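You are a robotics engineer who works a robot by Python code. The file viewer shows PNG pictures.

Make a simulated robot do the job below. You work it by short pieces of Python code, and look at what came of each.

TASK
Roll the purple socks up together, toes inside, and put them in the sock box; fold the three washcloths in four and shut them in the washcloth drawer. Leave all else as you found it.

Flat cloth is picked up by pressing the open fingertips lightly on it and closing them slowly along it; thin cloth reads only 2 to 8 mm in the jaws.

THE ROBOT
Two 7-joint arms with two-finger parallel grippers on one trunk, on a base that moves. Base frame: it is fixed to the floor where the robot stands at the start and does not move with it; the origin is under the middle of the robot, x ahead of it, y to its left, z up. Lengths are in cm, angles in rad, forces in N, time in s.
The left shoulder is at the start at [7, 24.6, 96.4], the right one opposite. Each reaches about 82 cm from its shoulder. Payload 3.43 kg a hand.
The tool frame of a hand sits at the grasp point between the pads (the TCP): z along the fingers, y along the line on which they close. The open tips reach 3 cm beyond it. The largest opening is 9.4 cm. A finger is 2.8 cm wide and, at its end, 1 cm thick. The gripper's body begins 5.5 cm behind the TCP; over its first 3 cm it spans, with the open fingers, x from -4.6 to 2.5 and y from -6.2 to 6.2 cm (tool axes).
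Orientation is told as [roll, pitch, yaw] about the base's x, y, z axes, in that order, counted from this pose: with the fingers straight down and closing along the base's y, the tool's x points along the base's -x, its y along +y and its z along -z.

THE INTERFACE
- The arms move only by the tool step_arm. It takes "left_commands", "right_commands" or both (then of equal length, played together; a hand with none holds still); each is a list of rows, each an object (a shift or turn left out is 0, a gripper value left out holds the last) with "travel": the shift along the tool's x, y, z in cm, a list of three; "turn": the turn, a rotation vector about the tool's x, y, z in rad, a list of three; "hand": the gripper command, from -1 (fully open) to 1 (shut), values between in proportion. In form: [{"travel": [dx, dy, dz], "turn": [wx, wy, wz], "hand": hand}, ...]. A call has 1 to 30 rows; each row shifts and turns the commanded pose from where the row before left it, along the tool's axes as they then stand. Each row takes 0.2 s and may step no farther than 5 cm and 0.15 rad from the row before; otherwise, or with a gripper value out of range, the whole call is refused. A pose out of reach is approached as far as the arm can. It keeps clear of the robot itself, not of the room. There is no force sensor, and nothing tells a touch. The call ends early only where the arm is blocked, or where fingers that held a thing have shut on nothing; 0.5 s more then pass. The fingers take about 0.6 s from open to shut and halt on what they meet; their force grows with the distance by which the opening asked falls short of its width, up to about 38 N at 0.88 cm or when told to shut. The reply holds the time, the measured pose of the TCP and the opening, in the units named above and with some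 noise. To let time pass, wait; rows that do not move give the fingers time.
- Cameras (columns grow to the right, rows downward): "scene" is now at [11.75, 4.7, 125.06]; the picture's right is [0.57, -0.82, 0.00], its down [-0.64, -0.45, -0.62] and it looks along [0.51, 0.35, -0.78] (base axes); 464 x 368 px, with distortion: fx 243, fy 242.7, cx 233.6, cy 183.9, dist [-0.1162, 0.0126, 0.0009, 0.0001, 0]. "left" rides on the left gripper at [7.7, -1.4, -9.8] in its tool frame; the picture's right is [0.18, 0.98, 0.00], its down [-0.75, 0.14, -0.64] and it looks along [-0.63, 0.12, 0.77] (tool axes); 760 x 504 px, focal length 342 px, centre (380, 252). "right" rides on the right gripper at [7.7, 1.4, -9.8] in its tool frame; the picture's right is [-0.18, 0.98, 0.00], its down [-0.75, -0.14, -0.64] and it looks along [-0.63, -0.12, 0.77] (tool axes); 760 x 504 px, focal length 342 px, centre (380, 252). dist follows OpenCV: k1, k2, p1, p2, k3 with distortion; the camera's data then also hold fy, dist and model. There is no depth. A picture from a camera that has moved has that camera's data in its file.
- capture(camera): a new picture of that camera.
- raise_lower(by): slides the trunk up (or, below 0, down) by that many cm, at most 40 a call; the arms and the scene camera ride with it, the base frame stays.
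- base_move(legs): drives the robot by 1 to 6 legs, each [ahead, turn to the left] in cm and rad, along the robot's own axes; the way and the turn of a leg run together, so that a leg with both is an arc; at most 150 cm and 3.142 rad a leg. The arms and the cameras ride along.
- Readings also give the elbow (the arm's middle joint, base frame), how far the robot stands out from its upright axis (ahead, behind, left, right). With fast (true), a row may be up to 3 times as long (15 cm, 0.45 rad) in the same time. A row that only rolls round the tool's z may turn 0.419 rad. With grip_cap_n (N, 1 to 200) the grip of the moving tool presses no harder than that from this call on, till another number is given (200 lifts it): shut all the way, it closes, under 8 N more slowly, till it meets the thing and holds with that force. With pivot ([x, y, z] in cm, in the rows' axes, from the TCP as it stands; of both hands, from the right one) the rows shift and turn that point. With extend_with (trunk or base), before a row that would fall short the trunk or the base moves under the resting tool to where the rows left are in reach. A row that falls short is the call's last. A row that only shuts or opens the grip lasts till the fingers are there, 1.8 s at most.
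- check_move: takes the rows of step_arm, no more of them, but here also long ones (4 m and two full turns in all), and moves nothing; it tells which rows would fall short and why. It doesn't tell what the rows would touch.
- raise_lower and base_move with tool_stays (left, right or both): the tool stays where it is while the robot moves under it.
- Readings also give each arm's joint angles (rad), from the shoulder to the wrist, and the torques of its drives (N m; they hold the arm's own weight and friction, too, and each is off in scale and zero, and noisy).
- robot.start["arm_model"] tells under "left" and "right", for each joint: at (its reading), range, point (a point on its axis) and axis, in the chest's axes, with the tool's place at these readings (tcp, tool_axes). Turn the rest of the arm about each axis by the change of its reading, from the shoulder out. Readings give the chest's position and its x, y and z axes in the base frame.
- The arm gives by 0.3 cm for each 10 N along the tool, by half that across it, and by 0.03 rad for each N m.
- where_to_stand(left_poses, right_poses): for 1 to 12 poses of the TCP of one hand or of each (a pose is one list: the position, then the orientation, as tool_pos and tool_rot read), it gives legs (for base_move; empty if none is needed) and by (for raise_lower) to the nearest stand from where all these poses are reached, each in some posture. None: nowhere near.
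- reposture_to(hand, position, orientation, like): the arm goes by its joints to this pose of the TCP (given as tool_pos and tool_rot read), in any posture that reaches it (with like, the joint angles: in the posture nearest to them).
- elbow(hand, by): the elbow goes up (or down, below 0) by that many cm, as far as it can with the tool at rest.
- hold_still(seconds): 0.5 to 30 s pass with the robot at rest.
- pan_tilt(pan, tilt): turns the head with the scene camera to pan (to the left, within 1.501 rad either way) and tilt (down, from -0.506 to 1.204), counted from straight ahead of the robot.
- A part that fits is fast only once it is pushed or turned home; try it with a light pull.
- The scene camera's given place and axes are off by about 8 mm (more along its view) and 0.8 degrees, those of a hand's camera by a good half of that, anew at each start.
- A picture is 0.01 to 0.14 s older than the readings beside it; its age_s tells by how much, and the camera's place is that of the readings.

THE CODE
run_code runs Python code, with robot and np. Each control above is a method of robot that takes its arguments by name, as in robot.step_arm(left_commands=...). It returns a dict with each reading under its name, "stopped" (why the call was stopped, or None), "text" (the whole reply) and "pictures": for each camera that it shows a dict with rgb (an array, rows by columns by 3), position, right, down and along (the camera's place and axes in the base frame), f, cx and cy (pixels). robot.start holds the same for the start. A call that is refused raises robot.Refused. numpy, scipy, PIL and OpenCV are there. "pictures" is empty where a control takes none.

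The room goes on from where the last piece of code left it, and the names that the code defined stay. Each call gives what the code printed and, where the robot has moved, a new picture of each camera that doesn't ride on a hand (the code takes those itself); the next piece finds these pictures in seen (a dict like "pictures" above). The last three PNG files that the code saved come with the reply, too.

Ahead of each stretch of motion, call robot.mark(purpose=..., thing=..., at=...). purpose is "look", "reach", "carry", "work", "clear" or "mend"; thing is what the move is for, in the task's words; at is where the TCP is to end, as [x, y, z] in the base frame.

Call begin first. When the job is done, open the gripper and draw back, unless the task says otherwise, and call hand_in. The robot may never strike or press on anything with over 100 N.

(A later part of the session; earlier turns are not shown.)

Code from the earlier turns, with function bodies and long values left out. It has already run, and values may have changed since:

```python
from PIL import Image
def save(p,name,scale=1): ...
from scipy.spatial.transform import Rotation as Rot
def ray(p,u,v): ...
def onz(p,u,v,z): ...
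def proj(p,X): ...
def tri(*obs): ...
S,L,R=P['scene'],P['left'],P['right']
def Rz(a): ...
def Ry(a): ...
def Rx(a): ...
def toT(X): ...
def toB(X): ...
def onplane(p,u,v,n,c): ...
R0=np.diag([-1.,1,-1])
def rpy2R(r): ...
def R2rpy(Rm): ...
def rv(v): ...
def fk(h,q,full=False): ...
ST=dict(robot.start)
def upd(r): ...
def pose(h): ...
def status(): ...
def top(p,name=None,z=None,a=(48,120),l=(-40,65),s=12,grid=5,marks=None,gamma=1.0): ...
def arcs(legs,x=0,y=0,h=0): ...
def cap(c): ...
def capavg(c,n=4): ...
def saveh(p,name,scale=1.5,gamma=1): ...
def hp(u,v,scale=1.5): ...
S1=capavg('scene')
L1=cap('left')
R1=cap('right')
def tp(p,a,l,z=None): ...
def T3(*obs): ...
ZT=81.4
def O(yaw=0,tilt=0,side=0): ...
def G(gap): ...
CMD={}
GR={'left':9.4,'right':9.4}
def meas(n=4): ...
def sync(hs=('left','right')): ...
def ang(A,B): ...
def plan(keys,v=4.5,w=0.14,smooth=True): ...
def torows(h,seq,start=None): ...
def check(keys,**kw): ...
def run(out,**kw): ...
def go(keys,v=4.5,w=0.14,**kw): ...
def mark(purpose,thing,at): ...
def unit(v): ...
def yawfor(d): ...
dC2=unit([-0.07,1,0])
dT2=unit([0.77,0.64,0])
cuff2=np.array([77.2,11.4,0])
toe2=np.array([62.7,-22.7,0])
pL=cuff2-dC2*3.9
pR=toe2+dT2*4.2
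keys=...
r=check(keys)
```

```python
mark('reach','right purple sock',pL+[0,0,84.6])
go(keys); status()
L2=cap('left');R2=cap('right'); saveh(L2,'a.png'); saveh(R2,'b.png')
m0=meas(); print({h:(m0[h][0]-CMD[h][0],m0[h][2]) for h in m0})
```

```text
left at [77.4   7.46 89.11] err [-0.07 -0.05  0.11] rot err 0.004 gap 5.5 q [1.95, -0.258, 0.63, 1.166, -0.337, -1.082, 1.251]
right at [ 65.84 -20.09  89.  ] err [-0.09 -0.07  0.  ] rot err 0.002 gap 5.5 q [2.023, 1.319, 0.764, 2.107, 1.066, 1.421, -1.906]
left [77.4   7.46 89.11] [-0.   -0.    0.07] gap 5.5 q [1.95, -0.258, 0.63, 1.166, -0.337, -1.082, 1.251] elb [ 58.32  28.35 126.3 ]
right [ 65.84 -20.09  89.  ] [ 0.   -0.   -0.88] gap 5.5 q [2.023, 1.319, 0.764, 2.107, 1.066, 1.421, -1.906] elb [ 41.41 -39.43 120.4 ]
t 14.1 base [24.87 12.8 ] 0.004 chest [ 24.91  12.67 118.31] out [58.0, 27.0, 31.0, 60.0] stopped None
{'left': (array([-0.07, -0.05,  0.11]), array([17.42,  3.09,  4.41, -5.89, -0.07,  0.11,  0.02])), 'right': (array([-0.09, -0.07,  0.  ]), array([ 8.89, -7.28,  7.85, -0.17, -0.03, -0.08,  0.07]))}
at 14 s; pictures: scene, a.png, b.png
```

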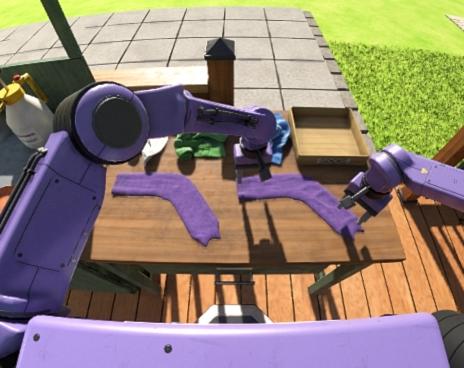

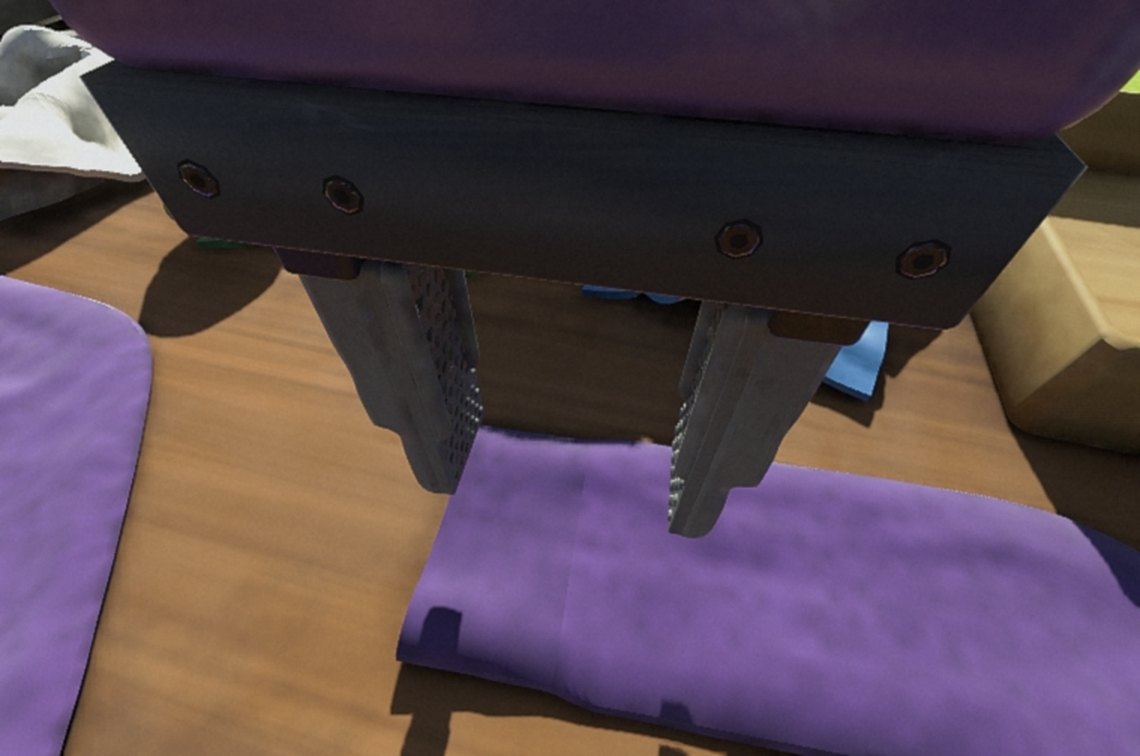

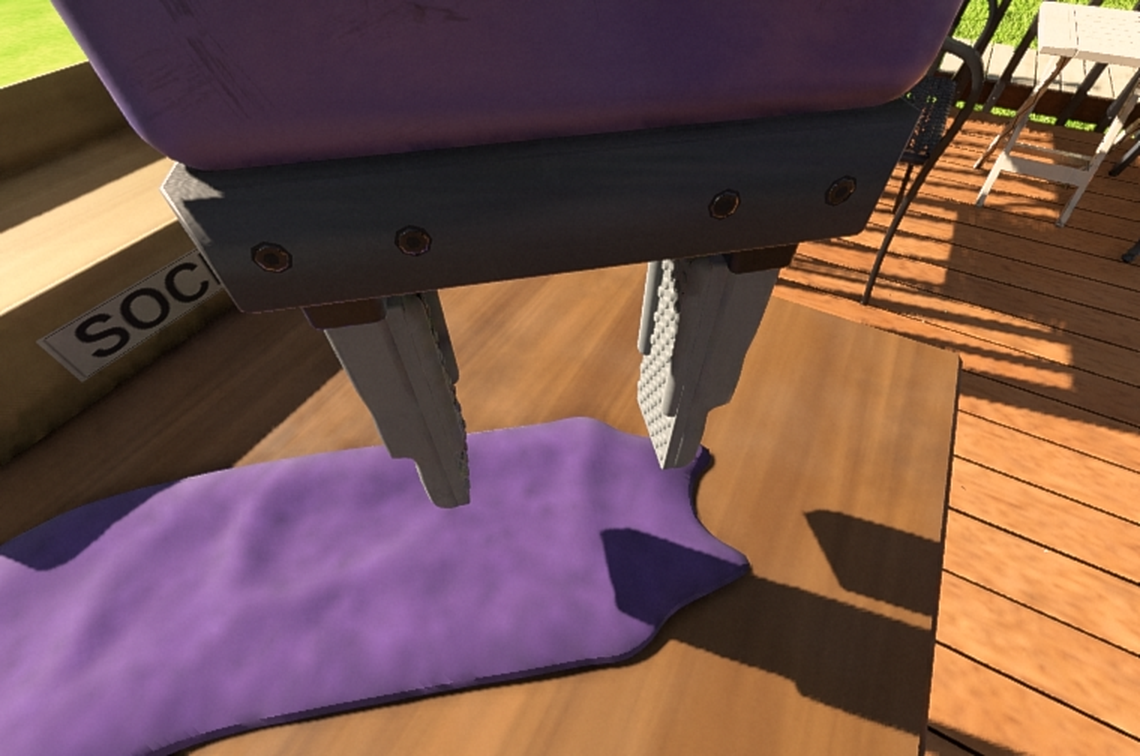

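```python
print('toe tip a',T3((R2,*hp(749,567)),(R1,*hp(1107,542))))
print('toe tip b',T3((R2,*hp(712,457)),(R1,*hp(1118,502))))
print('cuff near',T3((L2,*hp(397,657)),(R1,*hp(632,459))))
print('cuff far',T3((L2,*hp(482,427)),(R1,*hp(602,386))))
print('cuff shadow',T3((L2,*hp(391,712)),(R1,*hp(638,474))))
S2=capavg('scene')
print('table corner',T3((R2,*hp(959,353)),(S1,*tp(S1,54.4,-35.4,81.7))), [toT(onz(R2,*hp(959,353),z)) for z in (81,81.5)])
for z in (81,81.4): print([toT(onz(R2,*hp(u,v),z)) for u,v in [(959,353),(922,750)]],[toT(onz(R1,*hp(u,v),z)) for u,v in [(600,754),(1139,632)]],[toT(onz(L,u/1.4,v/1.4,z)) for u,v in [(0,351),(400,300),(800,245),(1060,210)]])
top(R2,'a.png',z=81.6,a=(52,85),l=(-37,0),s=20,grid=2); top(L2,'b.png',z=81.6,a=(65,95),l=(-10,30),s=20,grid=2);
```

```text
toe tip a (array([ 60.  , -21.14,  82.19]), [0.19, 0.19])
toe tip b (array([ 62.43, -24.25,  82.51]), [0.23, 0.23])
cuff near (array([72.12, 11.09, 83.04]), [0.41, 0.41])
cuff far (array([80.56, 11.76, 82.09]), [0.29, 0.29])
cuff shadow (array([70.94, 10.82, 82.63]), [0.46, 0.46])
table corner (array([ 54.37, -35.27,  81.94]), [0.05, 0.05]) [array([ 53.96, -36.57,  81.  ]), array([ 54.18, -35.91,  81.5 ])]
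[array([ 53.96, -36.57,  81.  ]), array([ 53.94, -19.16,  81.  ])] [array([54.65, 17.75, 81.  ]), array([ 54.65, -19.23,  81.  ])] [array([53.87, -1.39, 81.  ]), array([54.26, 23.83, 81.  ]), array([54.35, 45.16, 81.  ]), array([54.45, 57.27, 81.  ])]
[array([ 54.14, -36.04,  81.4 ]), array([ 54.12, -19.03,  81.4 ])] [array([54.63, 17.77, 81.4 ]), array([ 54.63, -18.81,  81.4 ])] [array([53.64, -0.76, 81.4 ]), array([54.02, 24.  , 81.4 ]), array([54.11, 44.95, 81.4 ]), array([54.2 , 56.85, 81.4 ])]
at 14 s; pictures: a.png, b.png
```

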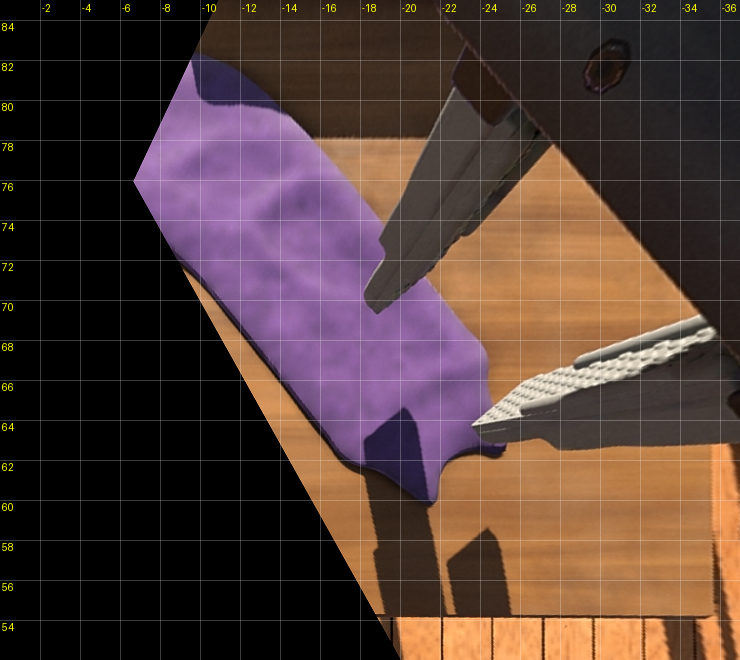

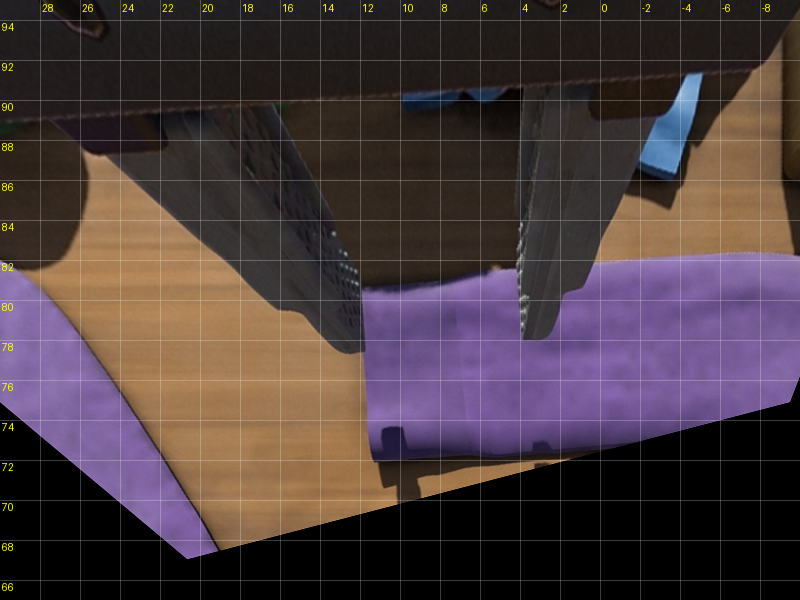

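```python
pL=np.array([76.8,7.6,0]); pR=np.array([65.6,-19.9,0])
def JT(h):
    q=ST[h+'_joint angles']; pos,Ro,pts,axs=fk(h,q,True)
    return np.vstack([np.cross(axs,pos-pts).T/100,axs.T])
def report(ref=None,hs=('left','right')):
    m=meas(6)
    for h in hs:
        s=f"{h} z {m[h][0][2]:.2f} err {m[h][0]-CMD[h][0]} tq {m[h][2]}"
        if ref is not None:
            F=np.linalg.lstsq(JT(h)[:3].T,m[h][2]-ref[h][2],rcond=None)[0]; s+=f" dF {F}"
        print(s)
    return m
go([{'left':(pL+[0,0,86],),'right':(pR+[0,0,86],),'n':2},{'left':(pL+[0,0,85.2],),'right':(pR+[0,0,85.2],),'n':2}])
m1=report(m0)
L3=cap('left');R3=cap('right'); saveh(L3,'a.png'); saveh(R3,'b.png')
```

```text
left at [76.79  7.6  85.31] err [-0.01 -0.    0.11] rot err 0.004 gap 5.5 q [1.854, -0.253, 0.634, 1.15, -0.449, -1.03, 1.281]
right at [ 65.54 -19.93  85.26] err [-0.06 -0.03  0.06] rot err 0.004 gap 5.5 q [1.925, 1.271, 0.744, 2.07, 1.058, 1.29, -1.827]
left z 85.31 err [-0.01 -0.    0.11] tq [15.74  1.29  4.02 -5.56  0.08  0.15  0.02] dF [ 0.89 -2.53 -4.91]
right z 85.26 err [-0.06 -0.03  0.06] tq [ 8.57 -4.7   7.08  0.75 -0.03 -0.15  0.04] dF [-6.43 -4.05  5.62]
at 15 s; pictures: scene, a.png, b.png
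```

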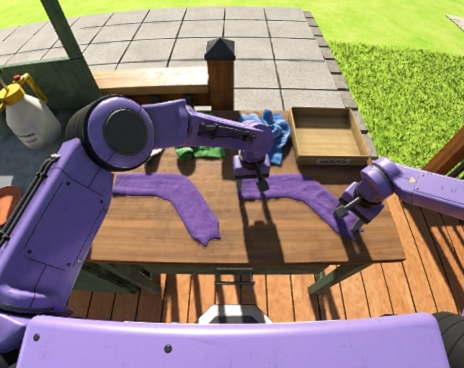

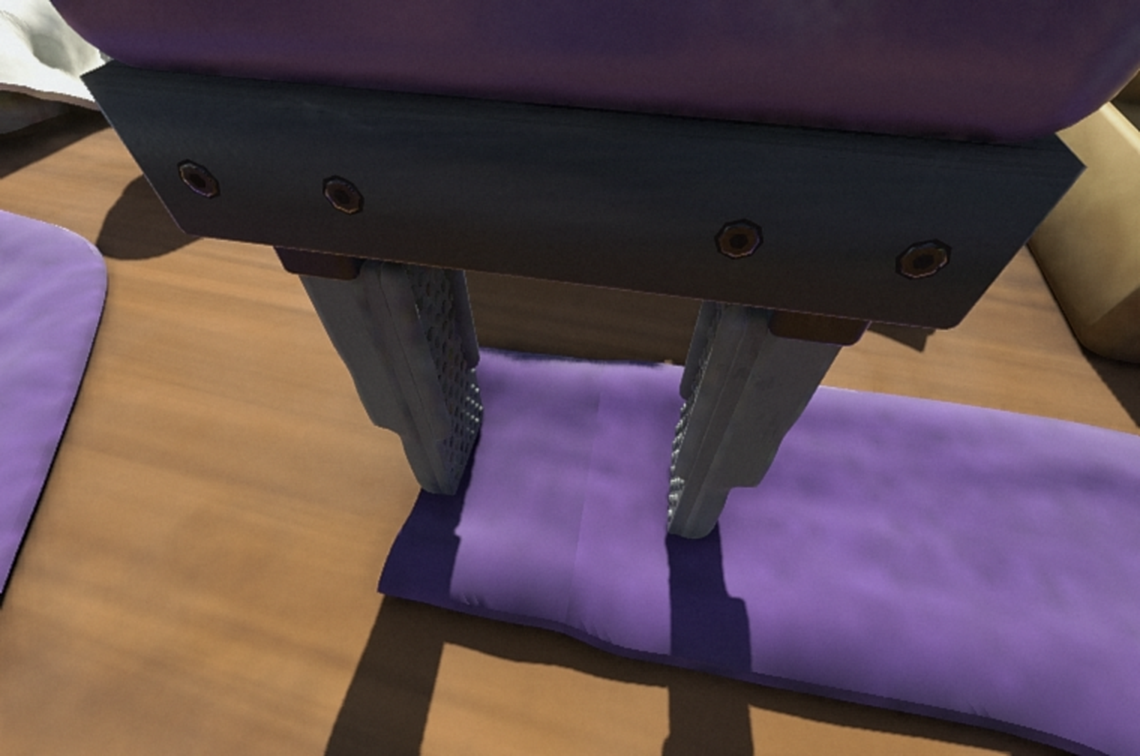

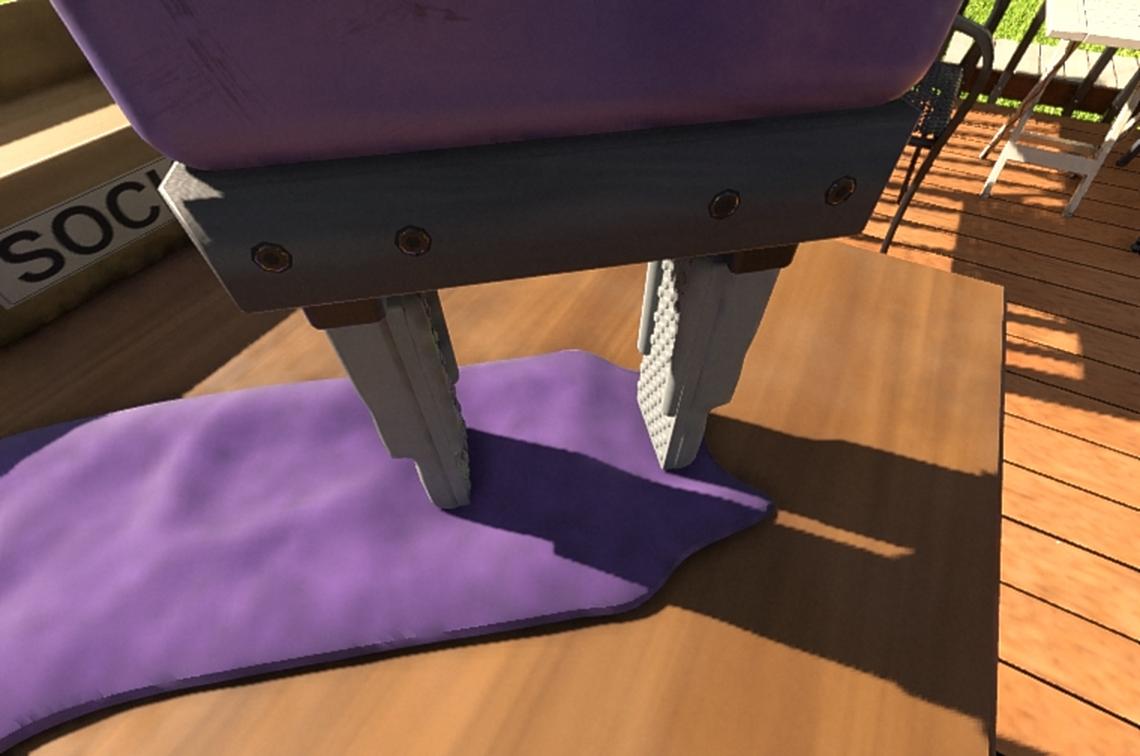

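```python
def meas(n=1):
    upd(robot.capture(camera='scene'))
    return {h:(*pose(h),np.array(ST[h+'_joint torques'])) for h in('left','right')}
go([{'left':(pL+[0,0,84.8],),'right':(pR+[0,0,84.8],),'n':1}])
m2=report(m1)
L3=cap('left');R3=cap('right'); saveh(L3,'a.png'); saveh(R3,'b.png')
```

```text
left at [76.77  7.61 85.23] err [-0.03  0.01  0.43] rot err 0.006 gap 5.5 q [1.848, -0.258, 0.63, 1.141, -0.449, -1.031, 1.281]
right at [ 65.53 -19.91  85.2 ] err [-0.07 -0.01  0.4 ] rot err 0.008 gap 5.5 q [1.922, 1.267, 0.744, 2.066, 1.058, 1.283, -1.822]
left z 85.23 err [-0.03  0.01  0.43] tq [12.95  0.59  3.17 -3.77  0.23  0.19  0.05] dF [-1.32  0.33 -5.37]
right z 85.20 err [-0.07 -0.01  0.4 ] tq [ 6.58 -6.28  5.27  0.99  0.35 -0.12  0.01] dF [ 2.24  3.89 -8.98]
at 17 s; pictures: scene, a.png, b.png
```

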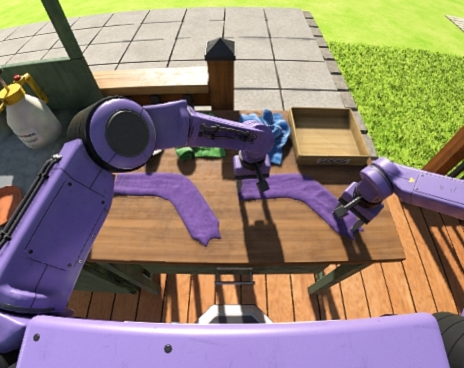

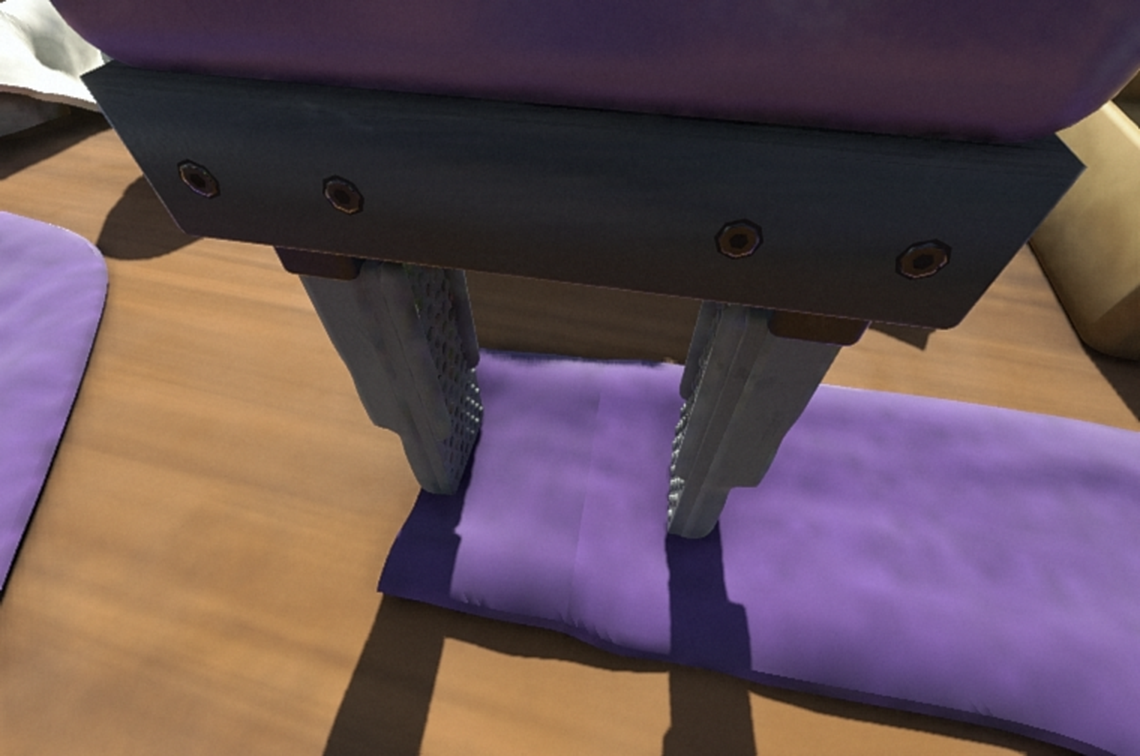

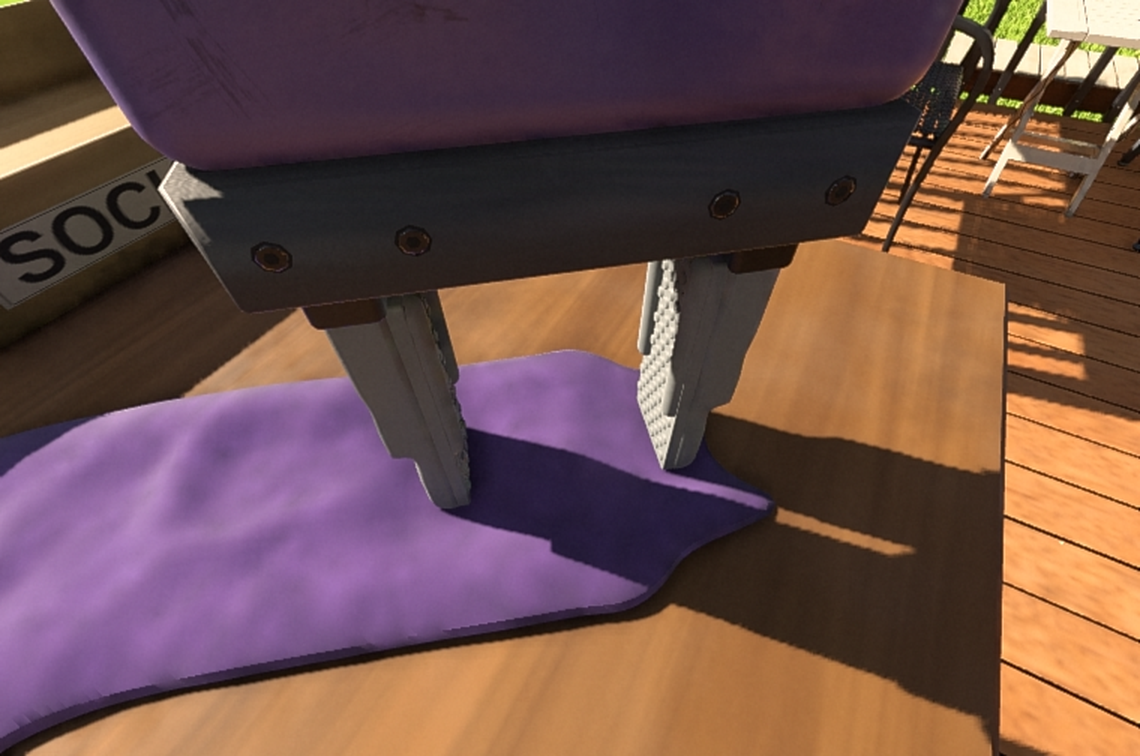

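```python
pL2=pL-dC2*1.8; pR2=pR+dT2*1.8
go([{'left':(pL2+[0,0,84.95],None,0),'right':(pR2+[0,0,84.95],None,0),'n':8},{'left':(),'n':1}])
L3=cap('left');R3=cap('right'); saveh(L3,'a.png'); saveh(R3,'b.png')
```

```text
left at [76.83  5.89 85.27] err [-0.1   0.09  0.32] rot err 0.006 gap 0.39 q [1.808, -0.29, 0.661, 1.066, -0.457, -1.091, 1.314]
right at [ 66.77 -18.75  85.22] err [-0.21  0.    0.27] rot err 0.004 gap 0.35 q [1.899, 1.196, 0.768, 2.026, 1.101, 1.269, -1.799]
at 20 s; pictures: scene, a.png, b.png
```

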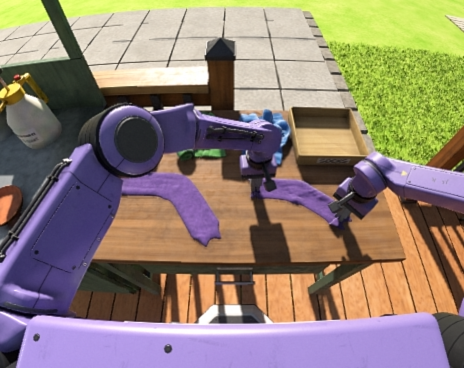

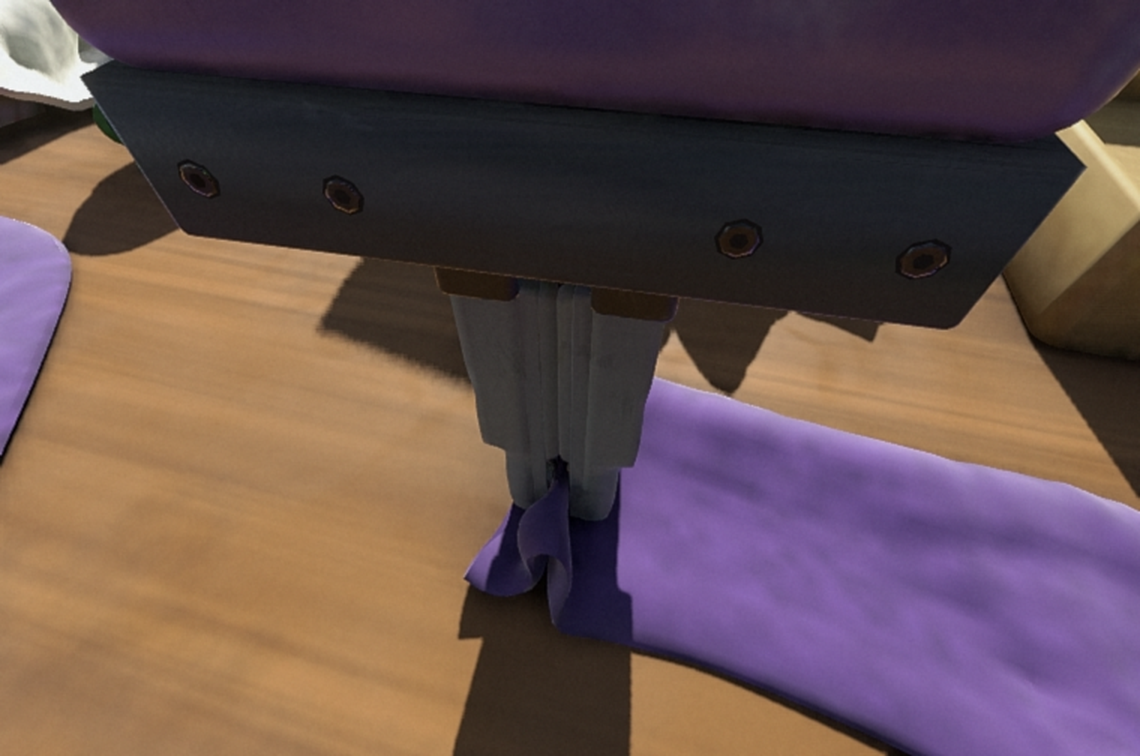

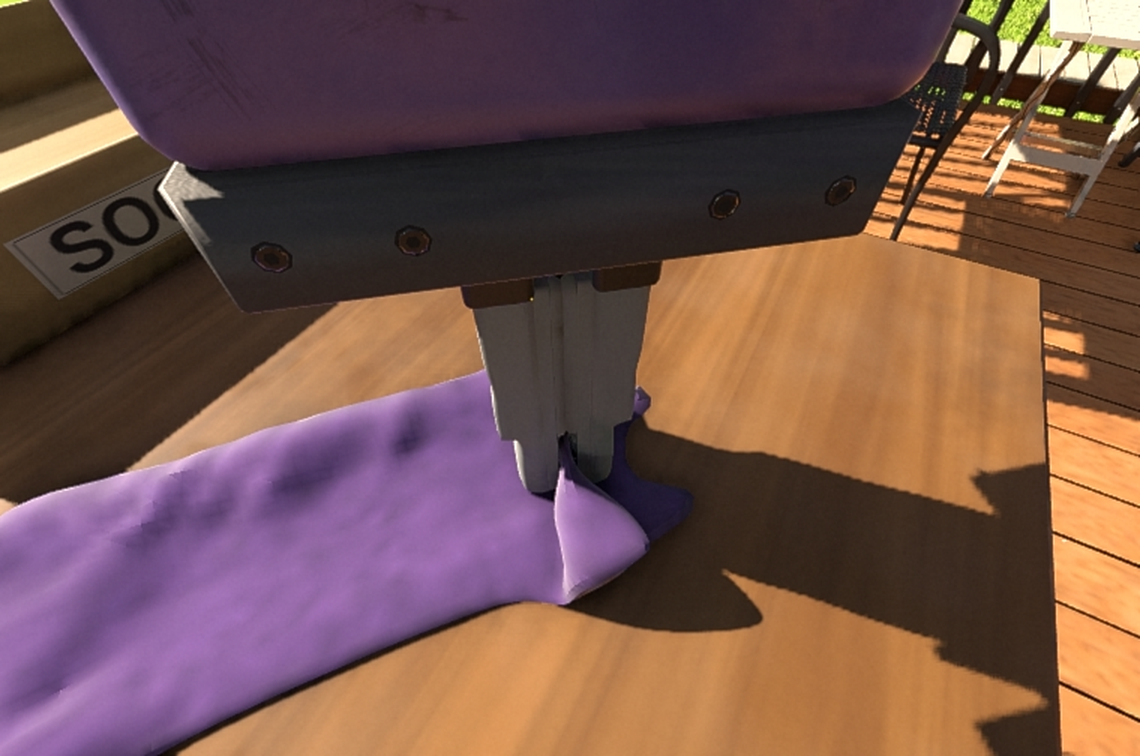

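```python
rot=-0.104
c2=np.array([(76.95+62.56)/2,(11.6-22.1)/2,0]); c1=np.array([(78.5+60.9)/2,(50.4+18.8)/2,0])
tL=c1+Rz(rot)@(pL2-c2); tR=c1+Rz(rot)@(pR2-c2); print(tL,tR)
OL=Rz(rot)@CMD['left'][1]; OR_=Rz(rot)@CMD['right'][1]
nrm=unit([0.874,-0.486,0])   # from chord toward heel
keys=[{'left':(pL2+[1,3,93],),'right':(pR2+[1,3,93],),'v':3},{'left':(pL2+[2,10,97],),'right':(pR2+[2,10,97],),'v':3.5},
      {'left':(tL+nrm*6+[0,0,97],OL),'right':(tR+nrm*6+[0,0,97],OR_),'v':4}]
check(keys)
mark('carry','right purple sock',tL+[0,0,85.6])
go(keys)
L3=cap('left');R3=cap('right'); saveh(L3,'a.png'); saveh(R3,'b.png'); save(capavg('scene'),'c.png',2.5)
```

```text
[77.98 44.85  0.  ] [65.54 21.46  0.  ]
13 rows: every row is in reach
left at [83.21 41.85 97.06] err [-0.02 -0.09  0.06] rot err 0.003 gap 0.39 q [2.147, 0.569, 0.562, 1.4, -0.55, -1.281, 0.726]
right at [70.63 18.51 97.02] err [-0.15 -0.03  0.02] rot err 0.002 gap 0.35 q [1.826, 0.11, 1.232, 1.529, 1.403, 1.527, -1.271]
at 24 s; pictures: scene, a.png, b.png, c.png
```

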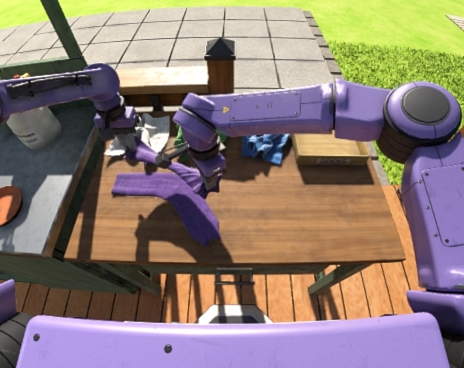

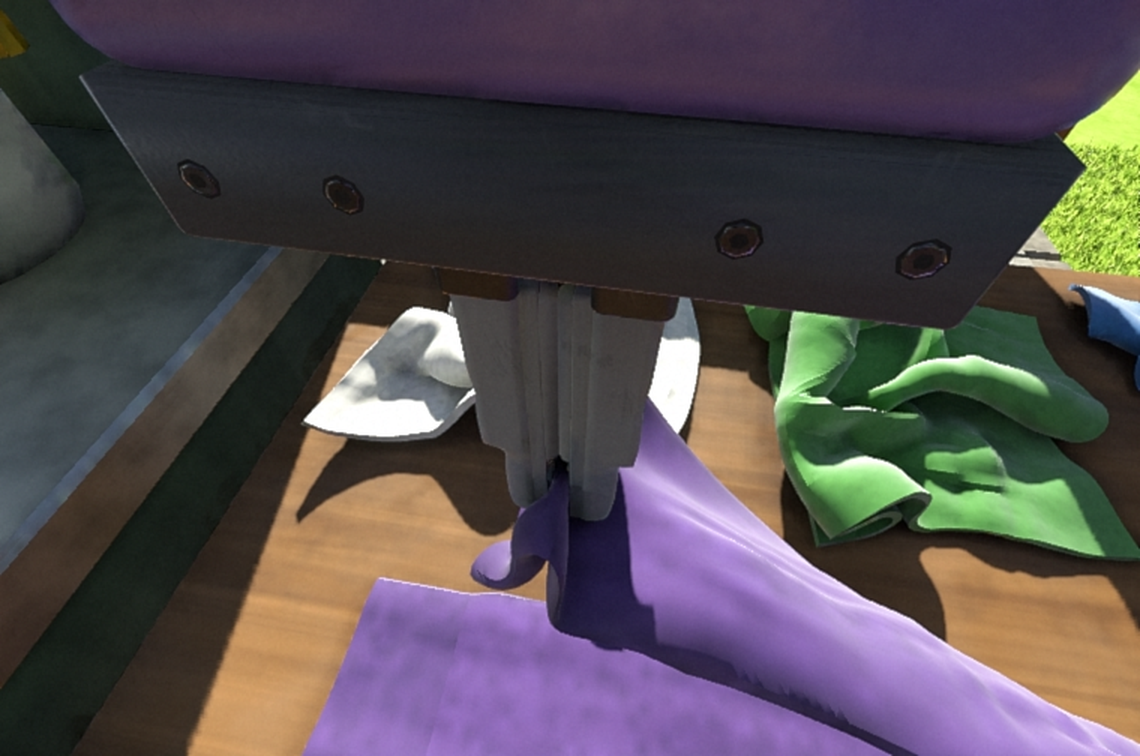

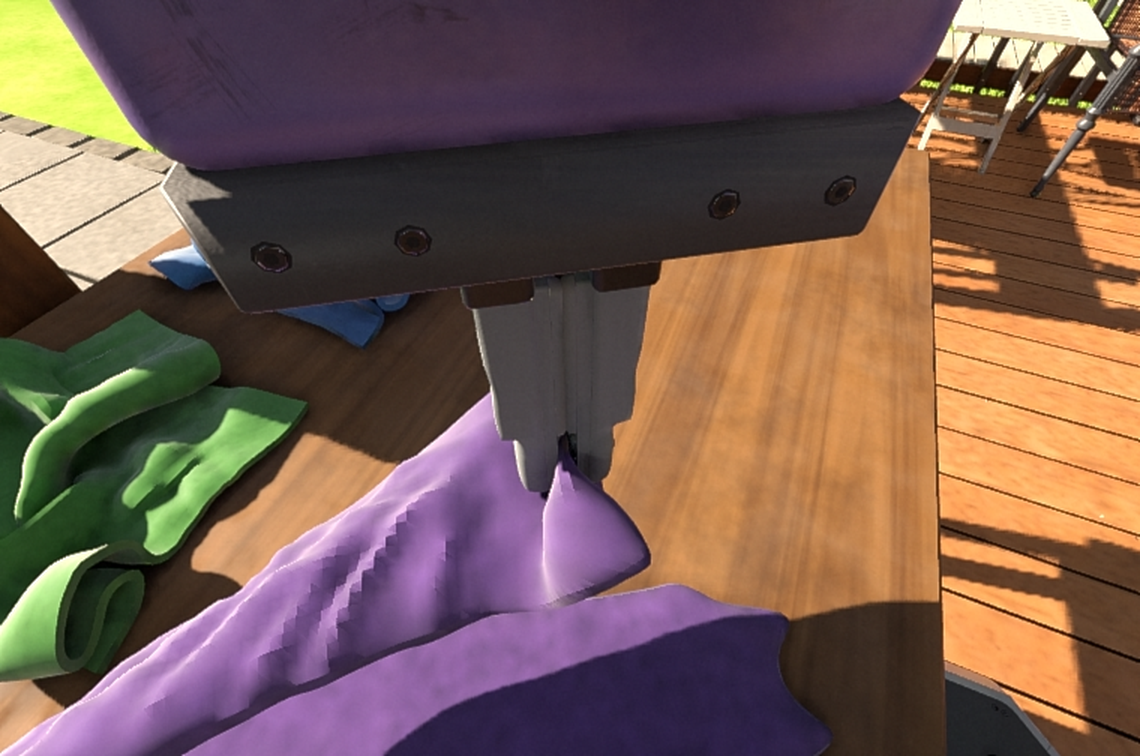

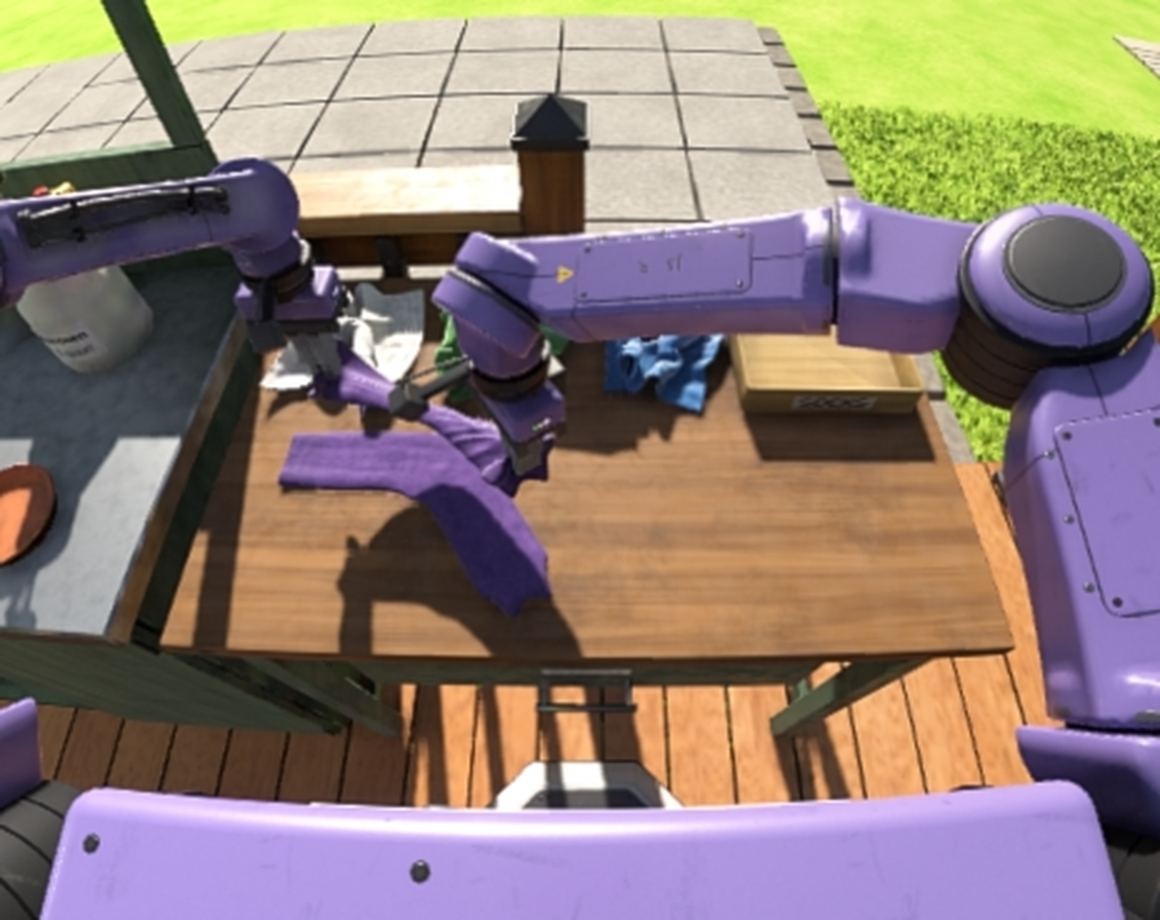

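```python
keys=[{'left':(tL+nrm*k+[0,0,z],),'right':(tR+nrm*k+[0,0,z],),'v':2.2} for k,z in [(4.6,93.5),(2.2,89.8),(0,86.2)]]
go(keys)
L3=cap('left');R3=cap('right'); saveh(L3,'a.png'); saveh(R3,'b.png'); S3=capavg('scene'); _=top(S3,'c.png',z=82.2,a=(52,95),l=(0,62),s=18)
```

```text
left at [77.96 44.81 86.23] err [-0.02 -0.04  0.03] rot err 0.002 gap 0.39 q [2.044, 0.661, 0.45, 1.564, -0.796, -0.965, 0.698]
right at [65.48 21.5  86.22] err [-0.06  0.04  0.02] rot err 0.003 gap 0.35 q [1.628, -0.009, 1.14, 1.538, 1.269, 1.351, -1.021]
at 26 s; pictures: scene, a.png, b.png, c.png
```

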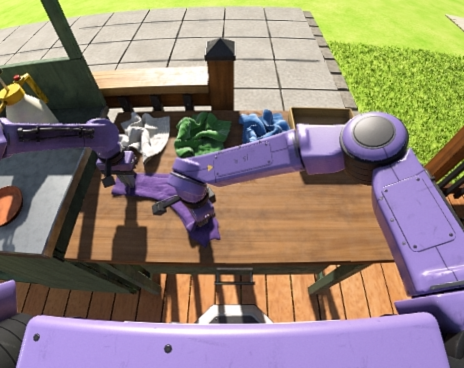

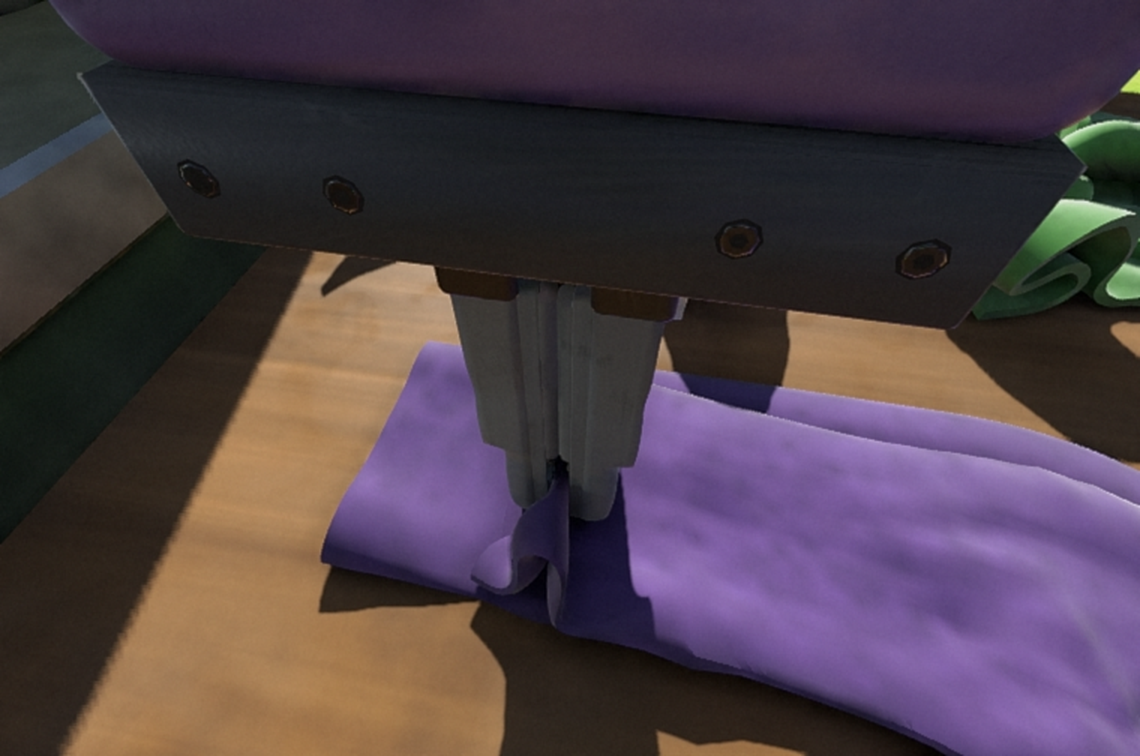

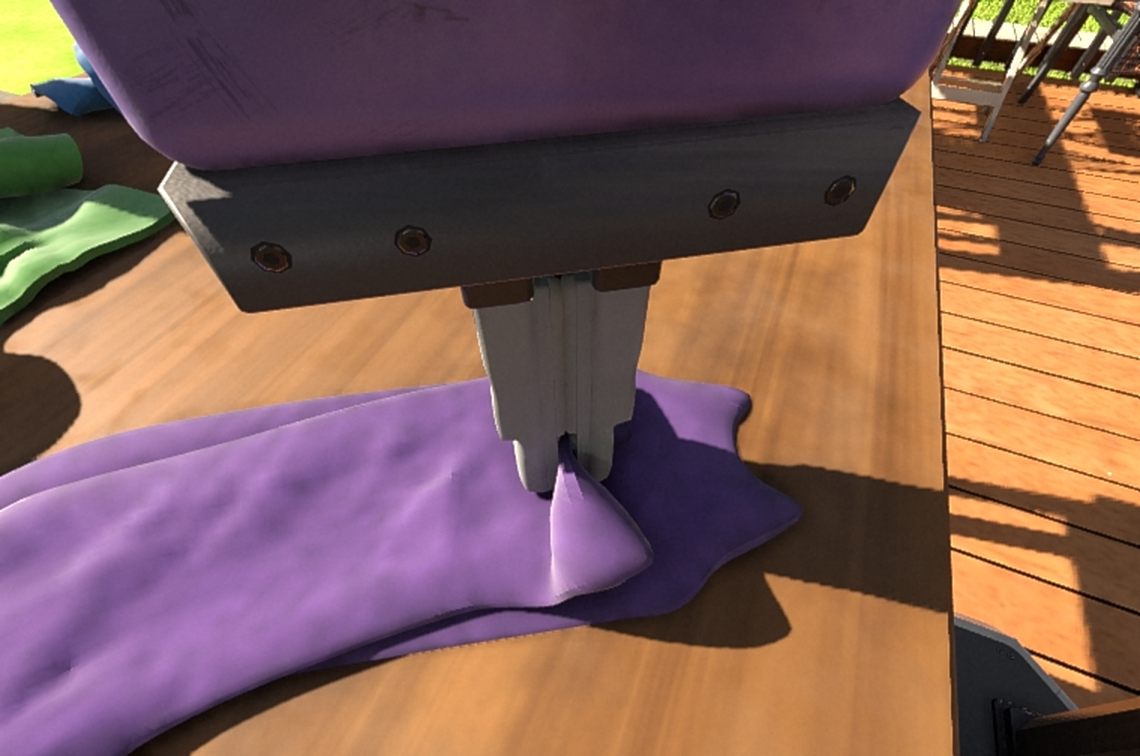

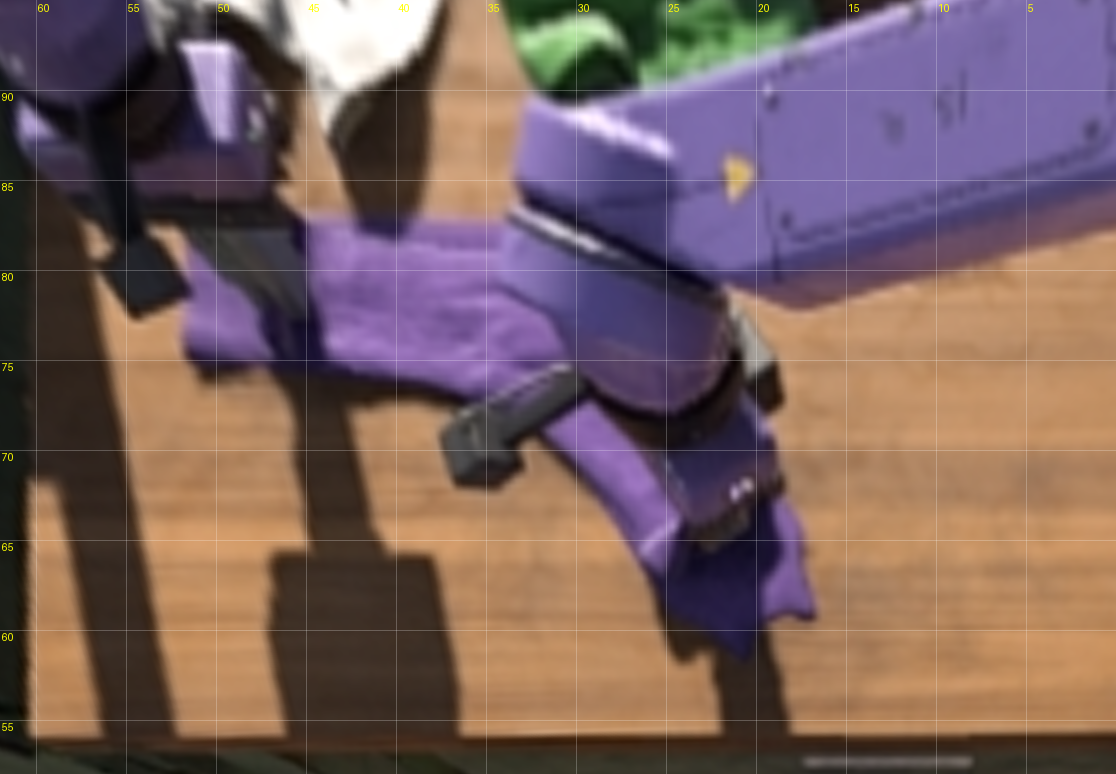

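```python
dC=Rz(rot)@dC2; dT=Rz(rot)@dT2
a=tL+[0.3,-0.3,0]; b=tR+dT*0.3
keys=[{'left':(a+[0,0,85.45],),'right':(b+[0,0,85.45],),'n':1},
      {'left':(a+dC*2.5+[0,0,85.4],None,5.5),'right':(b-dT*2.5+[0,0,85.4],None,5.5),'n':6},{'left':(),'n':1}]
go(keys)
mark('clear','right purple sock',a+dC*2.5+[0,0,91])
go([{'left':(a+dC*2.8+[0,0,91],),'right':(b-dT*2.8+[0,0,91],),'v':3}])
L3=cap('left');R3=cap('right'); saveh(L3,'a.png'); saveh(R3,'b.png'); S3=capavg('scene'); _=top(S3,'c.png',z=82.2,a=(52,95),l=(0,62),s=18)
```

```text
left at [78.36 47.02 85.47] err [-0.01 -0.03  0.07] rot err 0.004 gap 5.5 q [2.014, 0.691, 0.447, 1.511, -0.78, -0.967, 0.625]
right at [63.67 20.29 85.44] err [-0.04  0.05  0.04] rot err 0.008 gap 5.52 q [1.628, 0.031, 1.122, 1.635, 1.227, 1.319, -0.942]
left at [78.36 47.34 91.05] err [-0.02 -0.01  0.05] rot err 0.003 gap 5.47 q [2.166, 0.737, 0.44, 1.578, -0.737, -1.1, 0.667]
right at [63.41 20.09 91.01] err [-0.05  0.02  0.01] rot err 0.003 gap 5.5 q [1.738, 0.075, 1.194, 1.714, 1.29, 1.407, -0.976]
at 29 s; pictures: scene, a.png, b.png, c.png
```

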